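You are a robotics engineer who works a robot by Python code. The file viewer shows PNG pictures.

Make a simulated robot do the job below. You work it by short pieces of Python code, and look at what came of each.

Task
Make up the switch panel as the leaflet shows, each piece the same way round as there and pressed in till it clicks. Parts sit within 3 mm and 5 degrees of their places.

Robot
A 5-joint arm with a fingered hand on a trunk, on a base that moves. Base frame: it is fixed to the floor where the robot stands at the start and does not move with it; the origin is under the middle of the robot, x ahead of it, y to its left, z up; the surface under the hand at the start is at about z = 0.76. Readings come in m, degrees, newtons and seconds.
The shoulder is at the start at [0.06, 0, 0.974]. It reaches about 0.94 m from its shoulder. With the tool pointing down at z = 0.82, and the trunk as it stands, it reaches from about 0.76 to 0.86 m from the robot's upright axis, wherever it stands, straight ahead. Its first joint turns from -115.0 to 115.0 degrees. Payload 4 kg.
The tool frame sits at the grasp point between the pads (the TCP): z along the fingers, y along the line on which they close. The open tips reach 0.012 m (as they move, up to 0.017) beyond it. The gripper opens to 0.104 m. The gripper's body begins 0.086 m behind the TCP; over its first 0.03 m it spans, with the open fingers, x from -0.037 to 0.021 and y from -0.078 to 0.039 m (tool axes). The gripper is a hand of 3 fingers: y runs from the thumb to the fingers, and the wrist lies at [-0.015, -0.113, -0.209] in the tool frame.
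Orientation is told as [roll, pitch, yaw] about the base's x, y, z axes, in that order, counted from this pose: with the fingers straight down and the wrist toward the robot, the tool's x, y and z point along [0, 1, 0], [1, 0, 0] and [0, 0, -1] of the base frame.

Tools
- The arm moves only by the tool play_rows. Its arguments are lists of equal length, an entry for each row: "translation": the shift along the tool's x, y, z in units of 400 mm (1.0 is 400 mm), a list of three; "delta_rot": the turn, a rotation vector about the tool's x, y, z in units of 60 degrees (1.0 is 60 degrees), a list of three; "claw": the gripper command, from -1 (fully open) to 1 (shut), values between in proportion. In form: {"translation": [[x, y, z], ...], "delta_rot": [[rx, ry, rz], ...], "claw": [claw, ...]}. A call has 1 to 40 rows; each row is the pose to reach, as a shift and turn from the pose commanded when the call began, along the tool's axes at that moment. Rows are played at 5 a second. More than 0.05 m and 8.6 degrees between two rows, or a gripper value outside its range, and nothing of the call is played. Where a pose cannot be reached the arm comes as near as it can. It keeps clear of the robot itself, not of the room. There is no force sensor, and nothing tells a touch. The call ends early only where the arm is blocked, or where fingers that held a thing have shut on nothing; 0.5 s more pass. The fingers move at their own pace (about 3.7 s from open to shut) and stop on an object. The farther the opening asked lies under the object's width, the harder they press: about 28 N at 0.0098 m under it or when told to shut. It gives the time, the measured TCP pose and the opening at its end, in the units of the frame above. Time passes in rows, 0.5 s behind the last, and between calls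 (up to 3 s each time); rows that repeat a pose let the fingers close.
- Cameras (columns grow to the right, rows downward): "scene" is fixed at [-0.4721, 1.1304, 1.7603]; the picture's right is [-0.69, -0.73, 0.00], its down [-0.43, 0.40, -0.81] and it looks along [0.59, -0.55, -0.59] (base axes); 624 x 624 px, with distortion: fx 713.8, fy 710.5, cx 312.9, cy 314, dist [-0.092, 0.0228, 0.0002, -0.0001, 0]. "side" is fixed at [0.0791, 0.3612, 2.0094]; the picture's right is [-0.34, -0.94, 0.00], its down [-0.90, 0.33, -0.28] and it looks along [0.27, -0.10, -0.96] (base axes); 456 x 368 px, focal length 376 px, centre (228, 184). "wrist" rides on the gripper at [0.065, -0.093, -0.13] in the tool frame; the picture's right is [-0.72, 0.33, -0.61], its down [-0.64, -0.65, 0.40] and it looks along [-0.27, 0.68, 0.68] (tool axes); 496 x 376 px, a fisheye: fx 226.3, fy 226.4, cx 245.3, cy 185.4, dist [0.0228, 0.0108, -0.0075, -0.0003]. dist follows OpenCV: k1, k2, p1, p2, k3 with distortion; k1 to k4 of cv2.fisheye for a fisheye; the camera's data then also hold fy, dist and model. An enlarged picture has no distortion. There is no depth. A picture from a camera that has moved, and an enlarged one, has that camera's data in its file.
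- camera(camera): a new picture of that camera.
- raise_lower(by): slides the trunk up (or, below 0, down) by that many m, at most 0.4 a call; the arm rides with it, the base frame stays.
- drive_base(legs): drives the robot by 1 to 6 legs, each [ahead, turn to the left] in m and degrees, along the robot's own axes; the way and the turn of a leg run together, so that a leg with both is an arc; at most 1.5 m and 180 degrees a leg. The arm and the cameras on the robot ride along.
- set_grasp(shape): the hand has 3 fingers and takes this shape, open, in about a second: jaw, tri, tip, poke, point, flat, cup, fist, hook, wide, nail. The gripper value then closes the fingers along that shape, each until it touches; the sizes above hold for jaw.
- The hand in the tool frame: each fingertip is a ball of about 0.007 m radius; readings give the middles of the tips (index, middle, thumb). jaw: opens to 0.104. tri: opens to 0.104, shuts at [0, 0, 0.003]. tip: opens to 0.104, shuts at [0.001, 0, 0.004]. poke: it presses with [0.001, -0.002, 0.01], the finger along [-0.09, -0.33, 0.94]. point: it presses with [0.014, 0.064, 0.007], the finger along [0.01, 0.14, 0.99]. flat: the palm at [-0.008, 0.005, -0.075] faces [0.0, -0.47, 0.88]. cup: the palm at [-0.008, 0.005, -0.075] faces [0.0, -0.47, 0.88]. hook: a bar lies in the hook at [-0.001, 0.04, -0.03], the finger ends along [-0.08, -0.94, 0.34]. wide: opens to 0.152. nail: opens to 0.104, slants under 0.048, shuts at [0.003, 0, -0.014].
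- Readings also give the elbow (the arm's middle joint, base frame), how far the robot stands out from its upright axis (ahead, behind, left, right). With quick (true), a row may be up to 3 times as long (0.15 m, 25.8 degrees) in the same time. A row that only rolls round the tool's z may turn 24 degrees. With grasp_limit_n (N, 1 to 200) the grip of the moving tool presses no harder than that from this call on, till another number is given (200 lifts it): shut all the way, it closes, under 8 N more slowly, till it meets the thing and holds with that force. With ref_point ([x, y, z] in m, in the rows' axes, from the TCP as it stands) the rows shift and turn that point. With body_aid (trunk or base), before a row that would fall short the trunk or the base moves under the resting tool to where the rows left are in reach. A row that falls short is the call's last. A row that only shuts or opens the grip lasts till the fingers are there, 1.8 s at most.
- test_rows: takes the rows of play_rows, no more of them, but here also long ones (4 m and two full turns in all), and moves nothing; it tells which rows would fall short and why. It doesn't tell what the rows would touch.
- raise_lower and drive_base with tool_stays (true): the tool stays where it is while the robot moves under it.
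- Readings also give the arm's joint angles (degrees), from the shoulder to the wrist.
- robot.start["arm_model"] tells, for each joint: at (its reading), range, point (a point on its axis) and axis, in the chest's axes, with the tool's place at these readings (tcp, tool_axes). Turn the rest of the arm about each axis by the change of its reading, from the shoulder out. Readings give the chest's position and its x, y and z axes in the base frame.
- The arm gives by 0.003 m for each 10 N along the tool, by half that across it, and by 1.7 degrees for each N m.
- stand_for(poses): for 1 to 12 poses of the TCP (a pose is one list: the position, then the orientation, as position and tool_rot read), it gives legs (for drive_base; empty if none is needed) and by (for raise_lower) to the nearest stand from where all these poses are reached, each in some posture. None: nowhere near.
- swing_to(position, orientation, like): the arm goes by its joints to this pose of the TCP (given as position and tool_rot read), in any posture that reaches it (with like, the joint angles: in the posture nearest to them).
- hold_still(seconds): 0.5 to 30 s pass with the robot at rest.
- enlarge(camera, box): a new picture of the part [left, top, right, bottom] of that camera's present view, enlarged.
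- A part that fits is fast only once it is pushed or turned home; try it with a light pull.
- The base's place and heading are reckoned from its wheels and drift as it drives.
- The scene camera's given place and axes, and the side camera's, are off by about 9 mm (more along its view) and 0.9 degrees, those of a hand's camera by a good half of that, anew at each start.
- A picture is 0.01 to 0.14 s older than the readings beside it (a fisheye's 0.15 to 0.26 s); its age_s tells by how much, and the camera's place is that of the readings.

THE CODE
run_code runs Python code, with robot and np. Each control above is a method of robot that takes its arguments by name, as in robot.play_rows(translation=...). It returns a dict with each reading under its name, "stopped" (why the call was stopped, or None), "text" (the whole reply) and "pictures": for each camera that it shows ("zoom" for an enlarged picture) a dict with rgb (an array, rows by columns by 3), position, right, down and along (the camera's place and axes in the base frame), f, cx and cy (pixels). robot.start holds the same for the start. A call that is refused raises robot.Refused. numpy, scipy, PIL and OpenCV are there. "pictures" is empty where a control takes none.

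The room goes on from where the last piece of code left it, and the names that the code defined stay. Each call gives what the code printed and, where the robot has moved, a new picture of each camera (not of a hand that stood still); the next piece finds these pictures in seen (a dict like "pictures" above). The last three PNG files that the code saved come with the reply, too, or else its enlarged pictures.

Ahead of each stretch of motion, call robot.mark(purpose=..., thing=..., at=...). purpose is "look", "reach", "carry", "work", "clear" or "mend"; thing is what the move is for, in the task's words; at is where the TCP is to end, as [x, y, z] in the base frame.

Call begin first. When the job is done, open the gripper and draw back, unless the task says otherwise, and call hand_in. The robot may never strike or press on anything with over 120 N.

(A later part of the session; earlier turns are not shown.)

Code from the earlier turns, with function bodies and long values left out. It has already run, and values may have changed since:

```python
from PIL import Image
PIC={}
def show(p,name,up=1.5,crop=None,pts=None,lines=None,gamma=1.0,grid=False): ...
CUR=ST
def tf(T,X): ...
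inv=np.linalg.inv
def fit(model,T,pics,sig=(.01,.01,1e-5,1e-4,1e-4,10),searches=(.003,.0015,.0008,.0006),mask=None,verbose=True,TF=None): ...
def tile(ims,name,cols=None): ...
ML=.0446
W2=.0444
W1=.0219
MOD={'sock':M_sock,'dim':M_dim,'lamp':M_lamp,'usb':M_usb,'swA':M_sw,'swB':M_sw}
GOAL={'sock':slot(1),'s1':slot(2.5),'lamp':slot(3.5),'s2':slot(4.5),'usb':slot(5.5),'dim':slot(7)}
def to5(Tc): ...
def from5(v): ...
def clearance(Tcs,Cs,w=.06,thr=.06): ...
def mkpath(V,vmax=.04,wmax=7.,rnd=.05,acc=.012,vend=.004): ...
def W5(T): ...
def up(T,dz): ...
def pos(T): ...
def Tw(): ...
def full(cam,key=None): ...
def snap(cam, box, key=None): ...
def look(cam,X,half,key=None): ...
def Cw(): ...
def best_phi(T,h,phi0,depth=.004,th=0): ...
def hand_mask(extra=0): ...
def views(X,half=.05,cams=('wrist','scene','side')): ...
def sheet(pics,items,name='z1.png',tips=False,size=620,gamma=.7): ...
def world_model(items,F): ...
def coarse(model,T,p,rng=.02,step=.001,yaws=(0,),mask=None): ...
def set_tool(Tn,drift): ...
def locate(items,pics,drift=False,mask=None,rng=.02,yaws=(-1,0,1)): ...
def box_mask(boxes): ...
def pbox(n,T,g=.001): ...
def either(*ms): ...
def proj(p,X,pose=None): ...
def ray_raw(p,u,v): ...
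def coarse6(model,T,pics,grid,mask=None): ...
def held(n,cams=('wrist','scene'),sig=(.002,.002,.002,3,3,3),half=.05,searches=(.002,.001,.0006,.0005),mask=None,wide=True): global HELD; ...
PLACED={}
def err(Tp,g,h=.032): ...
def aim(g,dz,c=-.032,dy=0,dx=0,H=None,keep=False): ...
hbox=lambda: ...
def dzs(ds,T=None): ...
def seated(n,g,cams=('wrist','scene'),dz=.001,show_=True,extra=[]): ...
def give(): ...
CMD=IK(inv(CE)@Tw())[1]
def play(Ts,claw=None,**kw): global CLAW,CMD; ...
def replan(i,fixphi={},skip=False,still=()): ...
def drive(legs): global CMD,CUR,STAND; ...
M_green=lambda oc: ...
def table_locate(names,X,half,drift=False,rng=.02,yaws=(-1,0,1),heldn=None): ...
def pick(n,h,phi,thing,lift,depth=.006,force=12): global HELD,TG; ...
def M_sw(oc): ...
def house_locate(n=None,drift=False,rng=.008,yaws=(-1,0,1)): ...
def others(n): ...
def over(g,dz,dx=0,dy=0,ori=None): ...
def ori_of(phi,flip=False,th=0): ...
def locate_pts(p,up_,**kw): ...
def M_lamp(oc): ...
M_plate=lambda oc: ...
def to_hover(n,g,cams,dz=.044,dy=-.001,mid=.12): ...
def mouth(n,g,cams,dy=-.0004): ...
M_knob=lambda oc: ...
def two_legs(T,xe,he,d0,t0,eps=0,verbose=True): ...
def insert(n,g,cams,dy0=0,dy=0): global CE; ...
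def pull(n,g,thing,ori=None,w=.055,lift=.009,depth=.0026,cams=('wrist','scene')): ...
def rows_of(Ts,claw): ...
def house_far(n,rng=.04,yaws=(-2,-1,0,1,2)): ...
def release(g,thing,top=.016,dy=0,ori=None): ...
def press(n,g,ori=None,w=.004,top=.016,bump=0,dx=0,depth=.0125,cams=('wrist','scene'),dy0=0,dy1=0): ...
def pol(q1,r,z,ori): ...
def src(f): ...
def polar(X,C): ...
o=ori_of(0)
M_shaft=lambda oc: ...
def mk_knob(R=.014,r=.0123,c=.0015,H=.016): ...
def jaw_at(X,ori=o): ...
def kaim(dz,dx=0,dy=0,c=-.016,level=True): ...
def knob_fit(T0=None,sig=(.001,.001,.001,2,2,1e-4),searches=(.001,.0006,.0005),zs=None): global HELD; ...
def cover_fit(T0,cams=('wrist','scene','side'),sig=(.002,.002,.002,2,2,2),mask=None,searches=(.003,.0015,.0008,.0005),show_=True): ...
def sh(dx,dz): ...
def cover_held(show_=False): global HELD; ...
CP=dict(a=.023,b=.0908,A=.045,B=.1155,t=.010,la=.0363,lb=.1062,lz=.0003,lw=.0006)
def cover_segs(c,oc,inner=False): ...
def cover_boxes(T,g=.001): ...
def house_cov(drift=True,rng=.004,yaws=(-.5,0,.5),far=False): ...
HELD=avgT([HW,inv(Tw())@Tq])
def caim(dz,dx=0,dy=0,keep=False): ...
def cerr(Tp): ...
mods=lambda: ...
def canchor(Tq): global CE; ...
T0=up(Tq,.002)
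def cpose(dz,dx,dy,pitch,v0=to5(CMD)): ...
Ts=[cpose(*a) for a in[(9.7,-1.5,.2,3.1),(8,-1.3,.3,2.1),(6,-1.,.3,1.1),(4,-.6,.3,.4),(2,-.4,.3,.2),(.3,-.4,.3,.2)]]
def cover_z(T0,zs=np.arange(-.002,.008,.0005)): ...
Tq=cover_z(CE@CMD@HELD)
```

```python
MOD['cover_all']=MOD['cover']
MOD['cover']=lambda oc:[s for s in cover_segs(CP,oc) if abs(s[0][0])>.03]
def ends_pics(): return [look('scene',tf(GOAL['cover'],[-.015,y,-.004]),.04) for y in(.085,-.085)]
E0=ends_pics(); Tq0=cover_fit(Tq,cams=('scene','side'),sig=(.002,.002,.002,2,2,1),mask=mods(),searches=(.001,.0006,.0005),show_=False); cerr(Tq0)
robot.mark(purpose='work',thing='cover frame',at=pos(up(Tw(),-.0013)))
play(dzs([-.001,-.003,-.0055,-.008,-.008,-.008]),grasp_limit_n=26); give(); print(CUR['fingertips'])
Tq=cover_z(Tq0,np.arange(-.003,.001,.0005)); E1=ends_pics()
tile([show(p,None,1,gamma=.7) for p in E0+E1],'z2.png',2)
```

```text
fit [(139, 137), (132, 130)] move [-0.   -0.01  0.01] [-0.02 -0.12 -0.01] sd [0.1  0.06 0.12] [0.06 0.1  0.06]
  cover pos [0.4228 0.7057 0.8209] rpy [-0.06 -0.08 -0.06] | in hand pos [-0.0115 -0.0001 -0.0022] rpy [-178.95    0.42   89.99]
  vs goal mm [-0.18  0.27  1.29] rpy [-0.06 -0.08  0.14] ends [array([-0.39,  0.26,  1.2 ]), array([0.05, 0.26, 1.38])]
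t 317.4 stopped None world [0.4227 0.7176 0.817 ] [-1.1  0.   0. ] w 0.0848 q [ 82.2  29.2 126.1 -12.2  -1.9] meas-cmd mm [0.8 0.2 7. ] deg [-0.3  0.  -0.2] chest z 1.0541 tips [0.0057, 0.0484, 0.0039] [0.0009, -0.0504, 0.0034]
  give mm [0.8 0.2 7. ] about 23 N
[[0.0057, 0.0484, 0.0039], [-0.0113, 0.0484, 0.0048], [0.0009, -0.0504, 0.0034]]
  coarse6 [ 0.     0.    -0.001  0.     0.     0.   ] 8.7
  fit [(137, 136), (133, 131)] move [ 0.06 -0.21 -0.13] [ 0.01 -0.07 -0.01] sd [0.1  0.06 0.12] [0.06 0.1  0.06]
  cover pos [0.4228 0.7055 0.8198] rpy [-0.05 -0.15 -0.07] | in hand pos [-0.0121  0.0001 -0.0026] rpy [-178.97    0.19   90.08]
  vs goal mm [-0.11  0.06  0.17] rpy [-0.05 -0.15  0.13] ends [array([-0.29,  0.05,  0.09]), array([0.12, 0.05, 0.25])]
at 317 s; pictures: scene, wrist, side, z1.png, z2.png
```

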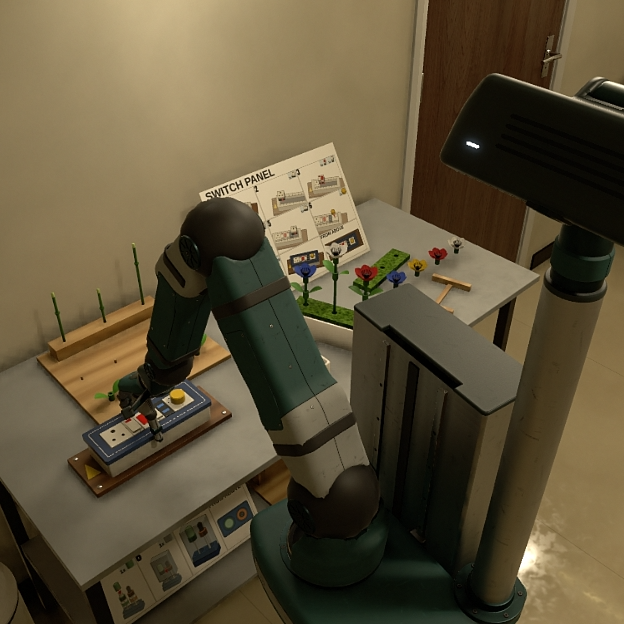

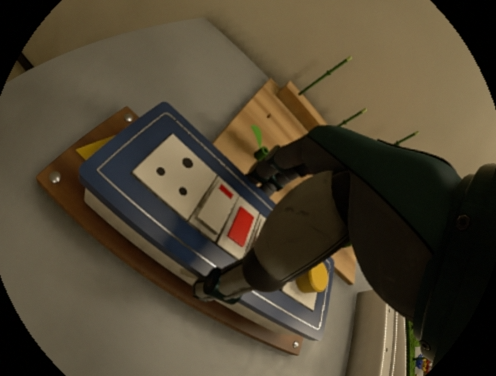

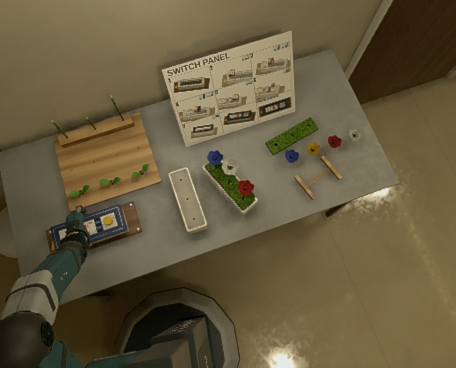

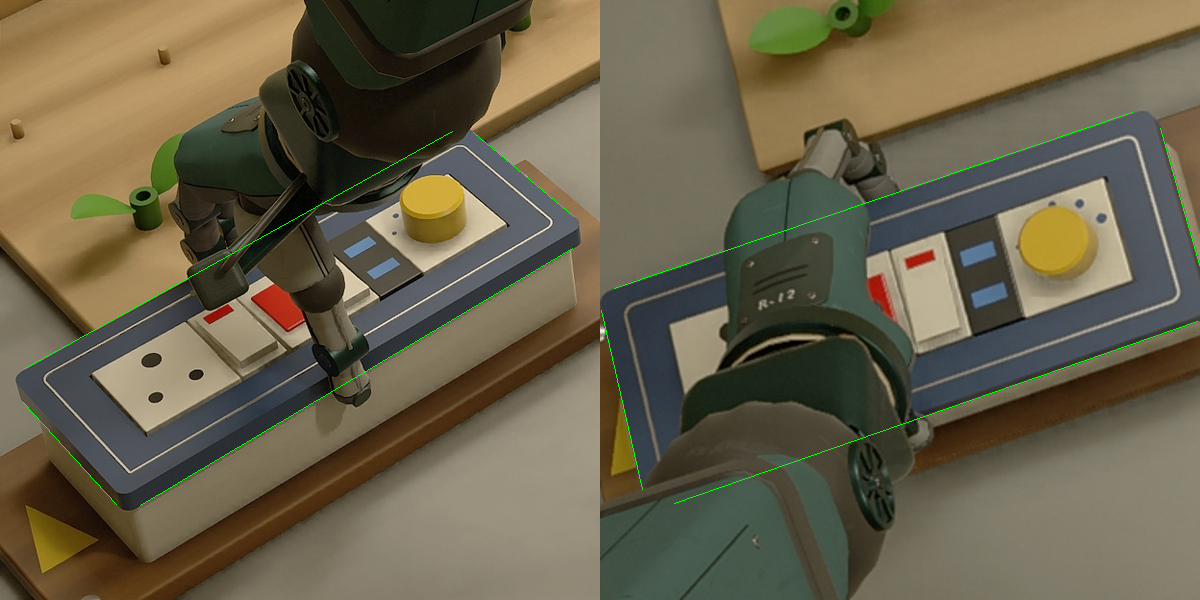

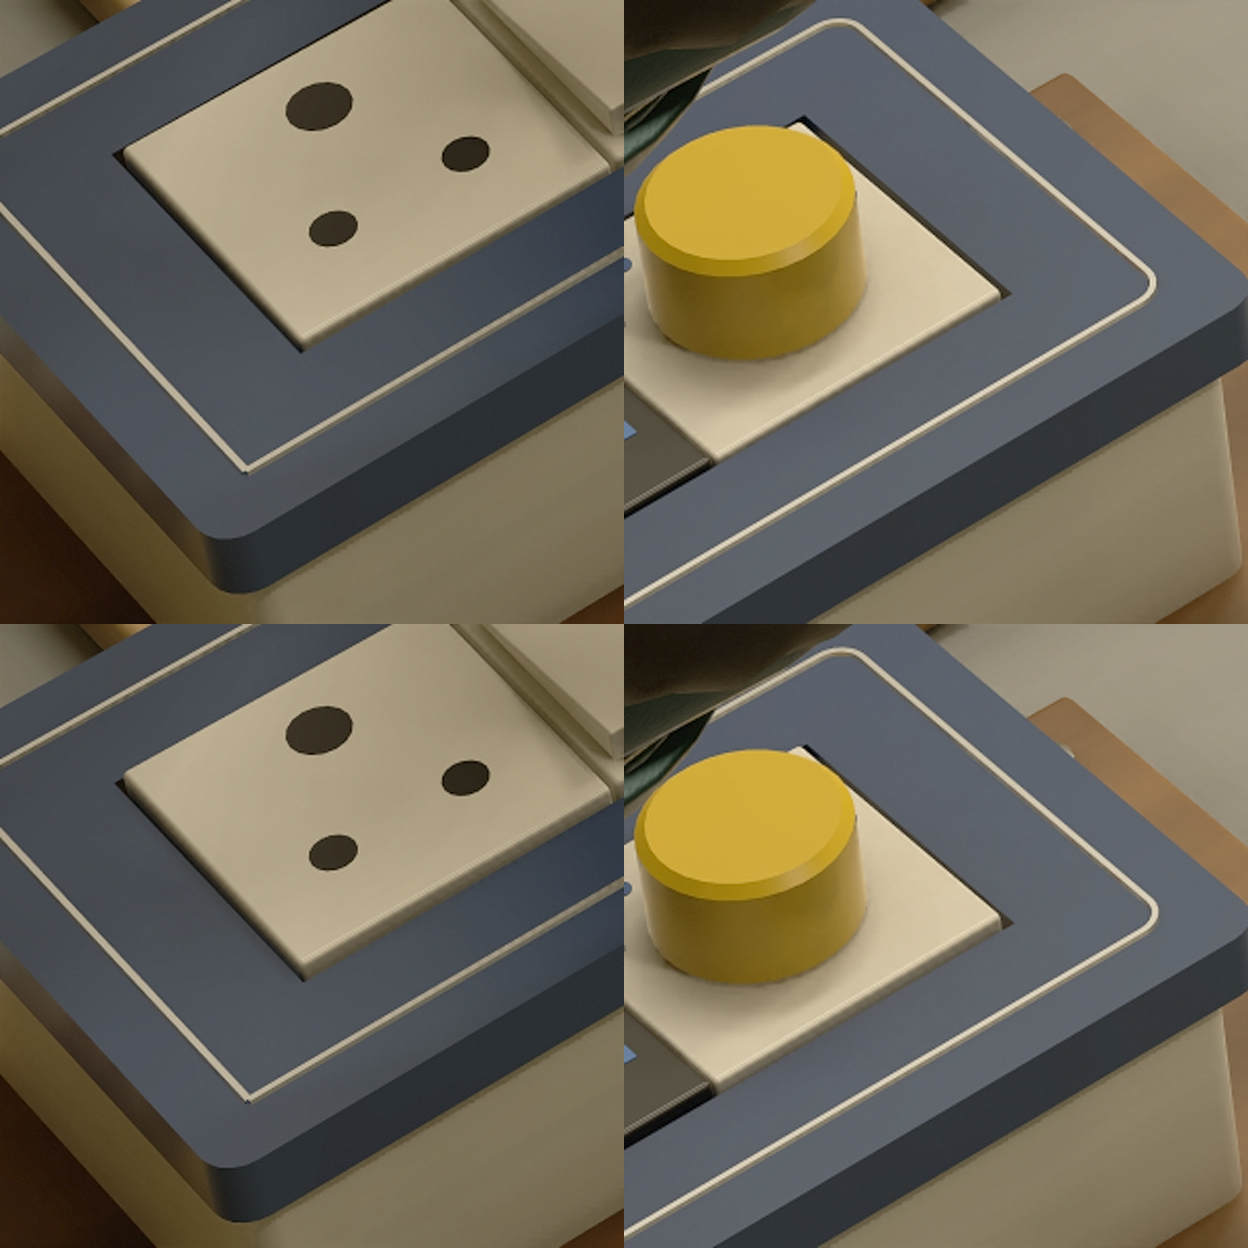

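```python
play(dzs([.0035,.007,.0084,.0098,.0098,.0098]),grasp_limit_n=16); give()
Tq2=cover_z(Tq,np.arange(-.001,.004,.0005))
```

```text
t 318.7 stopped None world [0.4211 0.7172 0.8182] [-1.1  0.4  0. ] w 0.0841 q [ 82.3  28.7 126.3 -11.8  -1.9] meas-cmd mm [-0.8 -0.2 -1.6] deg [ 0.   0.  -0.2] chest z 1.0546 tips [0.0067, 0.0486, 0.004] [0.0009, -0.0504, 0.0034]
  give mm [-0.8 -0.2 -1.6] about -5 N
  coarse6 [0. 0. 0. 0. 0. 0.] 8.73
  fit [(140, 138), (134, 131)] move [ 0.   -0.01 -0.01] [ 0.01  0.01 -0.  ] sd [0.1  0.06 0.12] [0.07 0.1  0.06]
  cover pos [0.4228 0.7055 0.8198] rpy [-0.04 -0.14 -0.07] | in hand pos [-0.0117  0.0017 -0.0014] rpy [-178.98    0.49   90.1 ]
  vs goal mm [-0.11  0.05  0.16] rpy [-0.04 -0.14  0.13] ends [array([-0.29,  0.05,  0.1 ]), array([0.12, 0.05, 0.22])]
at 319 s; pictures: scene, wrist, side, z1.png
```

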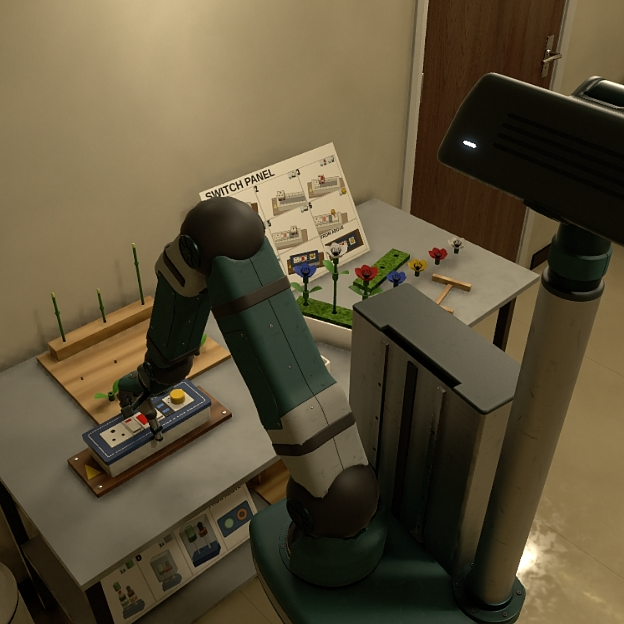

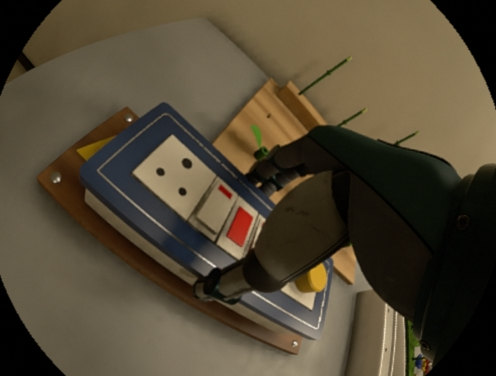

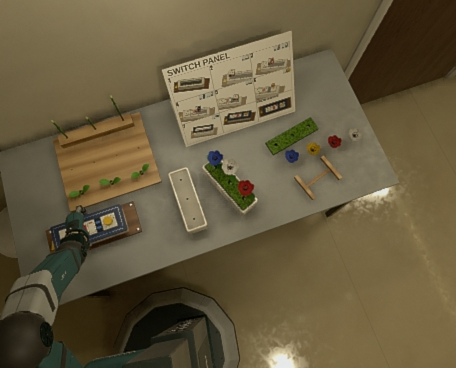

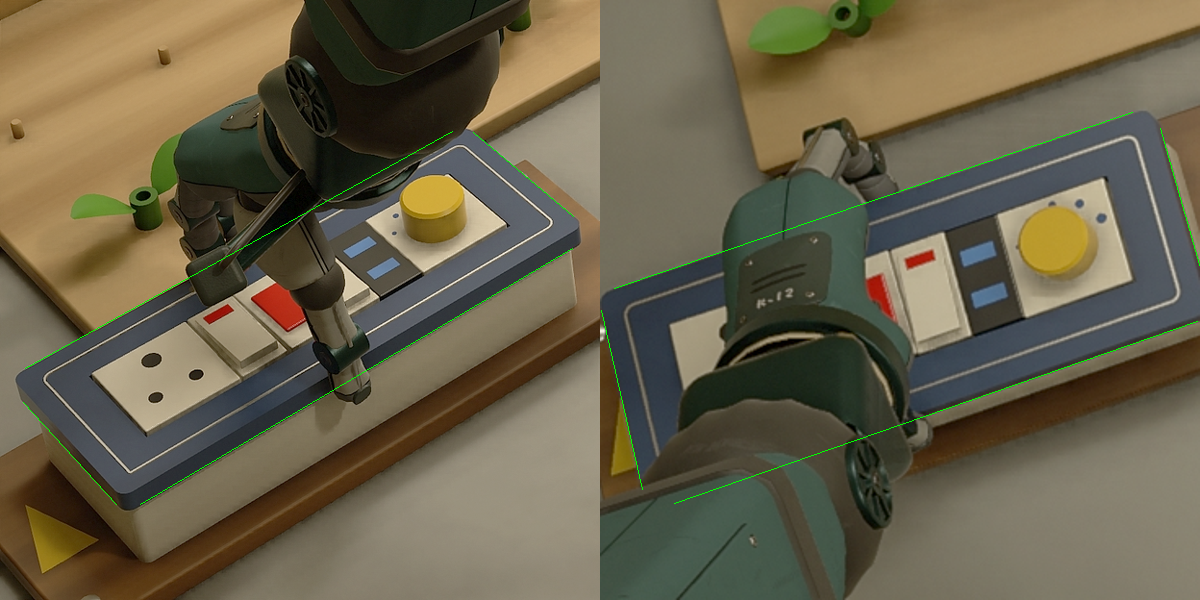

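```python
PLACED['cover']=Tq2
T0=dzs([-.002])[0]; qq,rr=polar(Tw()[:3,3],CE)
Ts=mkpath([to5(T0),W5(up(CE@T0,.06)),pol(qq-8,.45,1.02,o)],rnd=.03); b,bad=clearance(Ts,[CE]*len(Ts),.104); assert not bad
robot.mark(purpose='clear',thing='cover frame',at=pos(CE@Ts[-1]))
play([T0,T0]+Ts,[1]+[-1]*(len(Ts)+1))
pv=views(GOAL['cover'][:3,3],.14,('scene','side')); sheet(pv,[],name='z1.png',size=800)
gm=dict(sock='sock',swB='s1',lamp='lamp',swA='s2',usb='usb',dim='dim',knob='knob')
for n,g in gm.items():
    m=either(hbox(),box_mask(cover_boxes(PLACED['cover'],.0005)+[pbox(k,T,0) for k,T in PLACED.items() if k not in(n,'cover')]))
    pics=views(GOAL[g][:3,3],.04,('scene','side')); T=fit(MOD[n],GOAL[g],pics,sig=(.001,.001,.001,1,1,1e-4 if n=='knob' else 2),mask=m,searches=(.001,.0006,.0005),verbose=False); print(n,end=''); err(T,g)
Tf=cover_fit(GOAL['cover'],cams=('scene','side'),mask=mods(),show_=False); cerr(Tf)
ims=[]
for c in('scene','side'):
    a=PIC[c+'0']['rgb']; b_=full(c)['rgb']; ims+=[Image.fromarray(a).resize((800,int(800*a.shape[0]/a.shape[1]))),Image.fromarray(b_).resize((800,int(800*a.shape[0]/a.shape[1])))]
tile(ims,'z2.png',2)
show(snap('side',[250,100,296,132]),'z3.png',up=1.8,gamma=.8)
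```

```text
clear {'leaves': (0.035, 'finger')} q [ 74.6   -2.73 126.18 -10.79  -1.62   0.37] [ 82.3   27.94 127.99  19.03   0.     0.38] 
t 322.0 stopped None world [0.3745 0.7796 1.021 ] [-0.1  0.   6.2] w 0.0963 q [ 74.6  -3.  126.6  19.4  -0.1] meas-cmd mm [-0.1 -0.5  1.1] deg [ 0. -0. -0.] chest z 1.0538 tips [0.0059, 0.0593, 0.0025] [0.0006, -0.0596, 0.0007]
sock  vs goal: top mm [-0.66  0.25  0.22] foot xy [-0.43  0.23] rpy [-0.04 -0.41 -0.49]
swB  vs goal: top mm [-0.1  -0.05  0.13] foot xy [-0.18 -0.1 ] rpy [-0.08  0.15 -0.34]
lamp  vs goal: top mm [ 0.09 -0.4  -0.48] foot xy [ 0.5  -1.14] rpy [-1.33 -0.71  1.11]
swA  vs goal: top mm [-0.02 -0.64  0.1 ] foot xy [-0.09 -0.6 ] rpy [0.07 0.12 0.48]
usb  vs goal: top mm [-0.17 -0.12  0.11] foot xy [-0.2 -0. ] rpy [0.21 0.05 0.55]
dim  vs goal: top mm [-0.02  0.24 -0.1 ] foot xy [0.12 0.18] rpy [-0.11 -0.25  0.61]
knob  vs goal: top mm [0.02 0.02 0.52] foot xy [ 0.31 -0.21] rpy [-0.4  -0.53  0.  ]
  fit [(194, 194), (194, 191)] move [-0.05  0.04  0.07] [-0.04 -0.09  0.1 ] sd [0.07 0.06 0.09] [0.06 0.07 0.05]
  cover pos [0.4229 0.7055 0.8197] rpy [-0.04 -0.09 -0.1 ] | in hand pos [-0.0785  0.0401  0.2014] rpy [-179.91    0.11   96.34]
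  vs goal mm [-0.05  0.04  0.07] rpy [-0.04 -0.09  0.1 ] ends [array([-0.19,  0.03, -0.  ]), array([0.12, 0.03, 0.13])]
at 338 s; pictures: scene, wrist, side, z1.png, z2.png, z3.png
```

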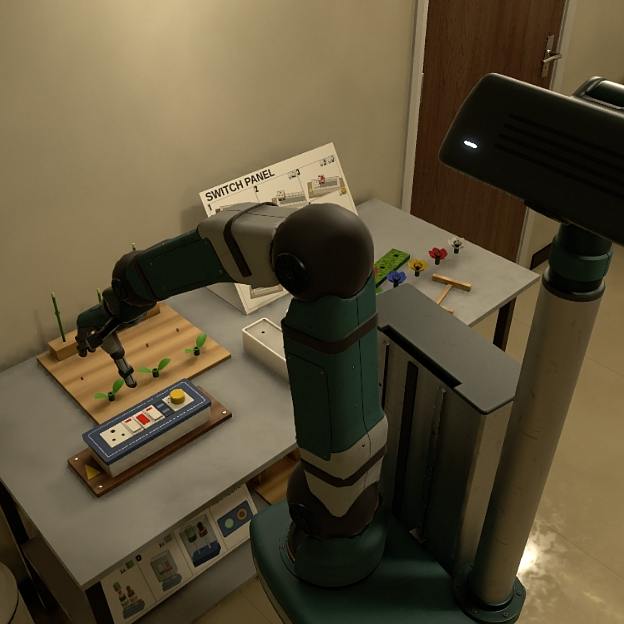

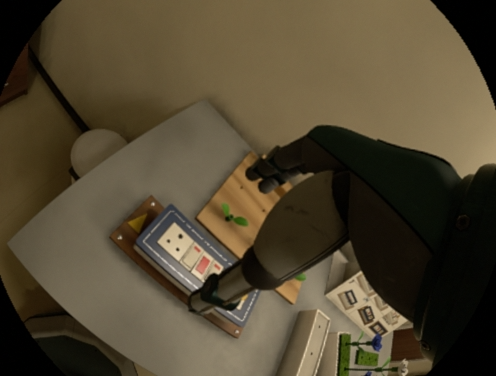

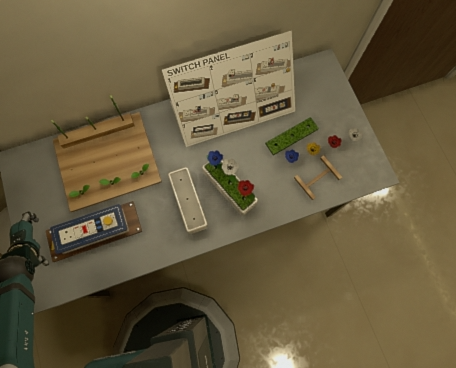

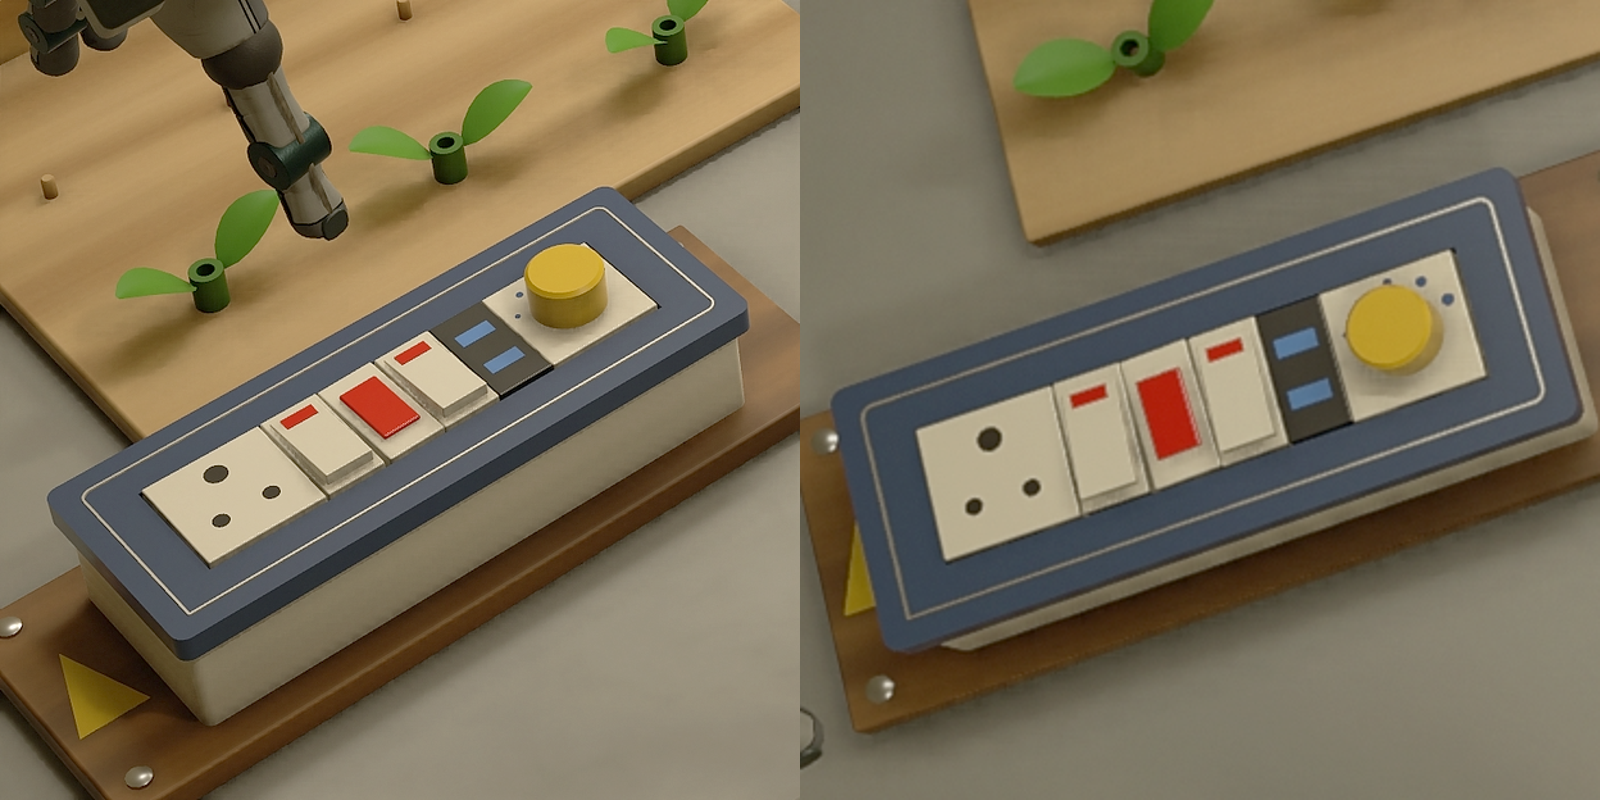

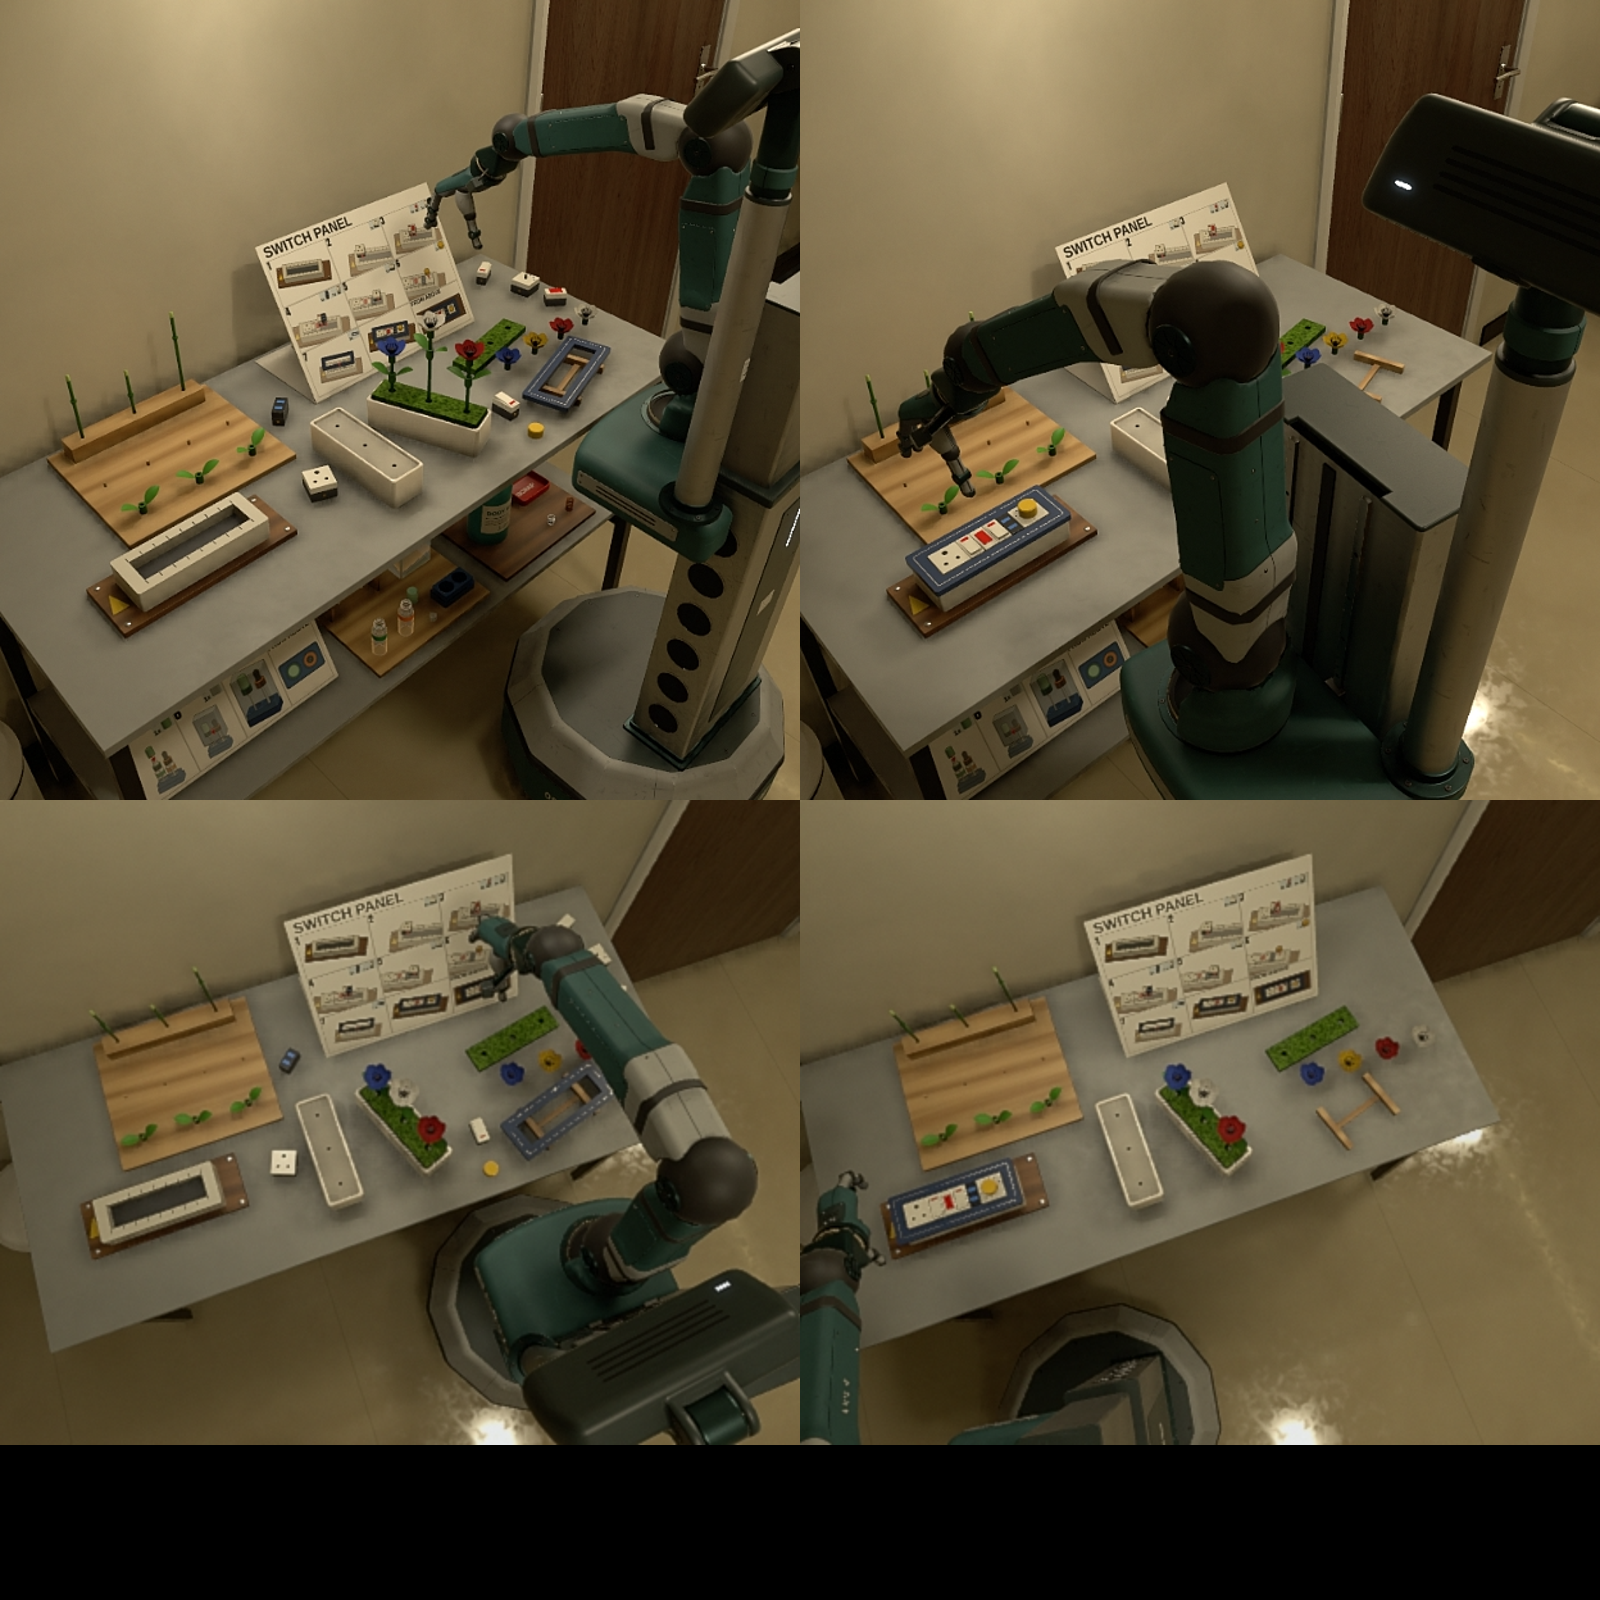

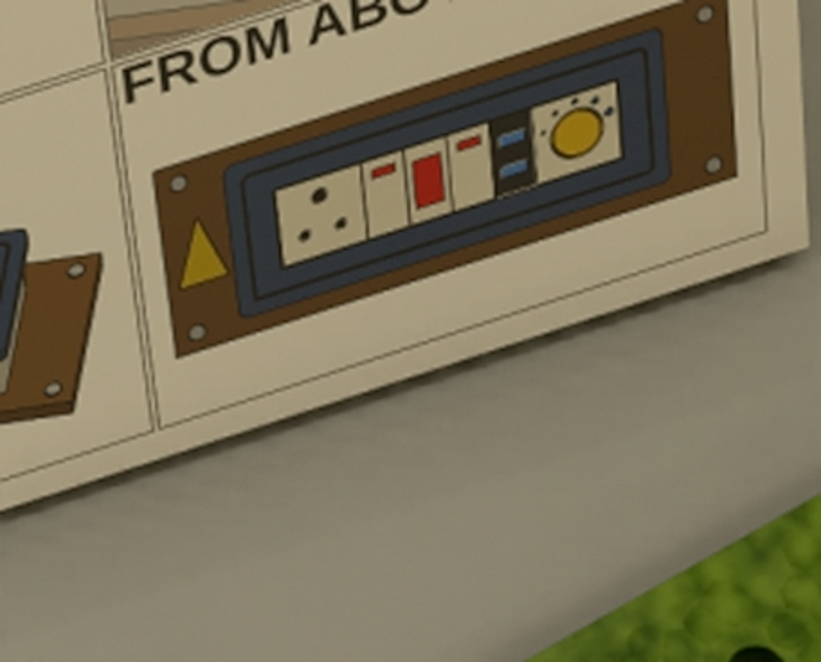

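Request:
hand_in()

```text
Handed in.
```

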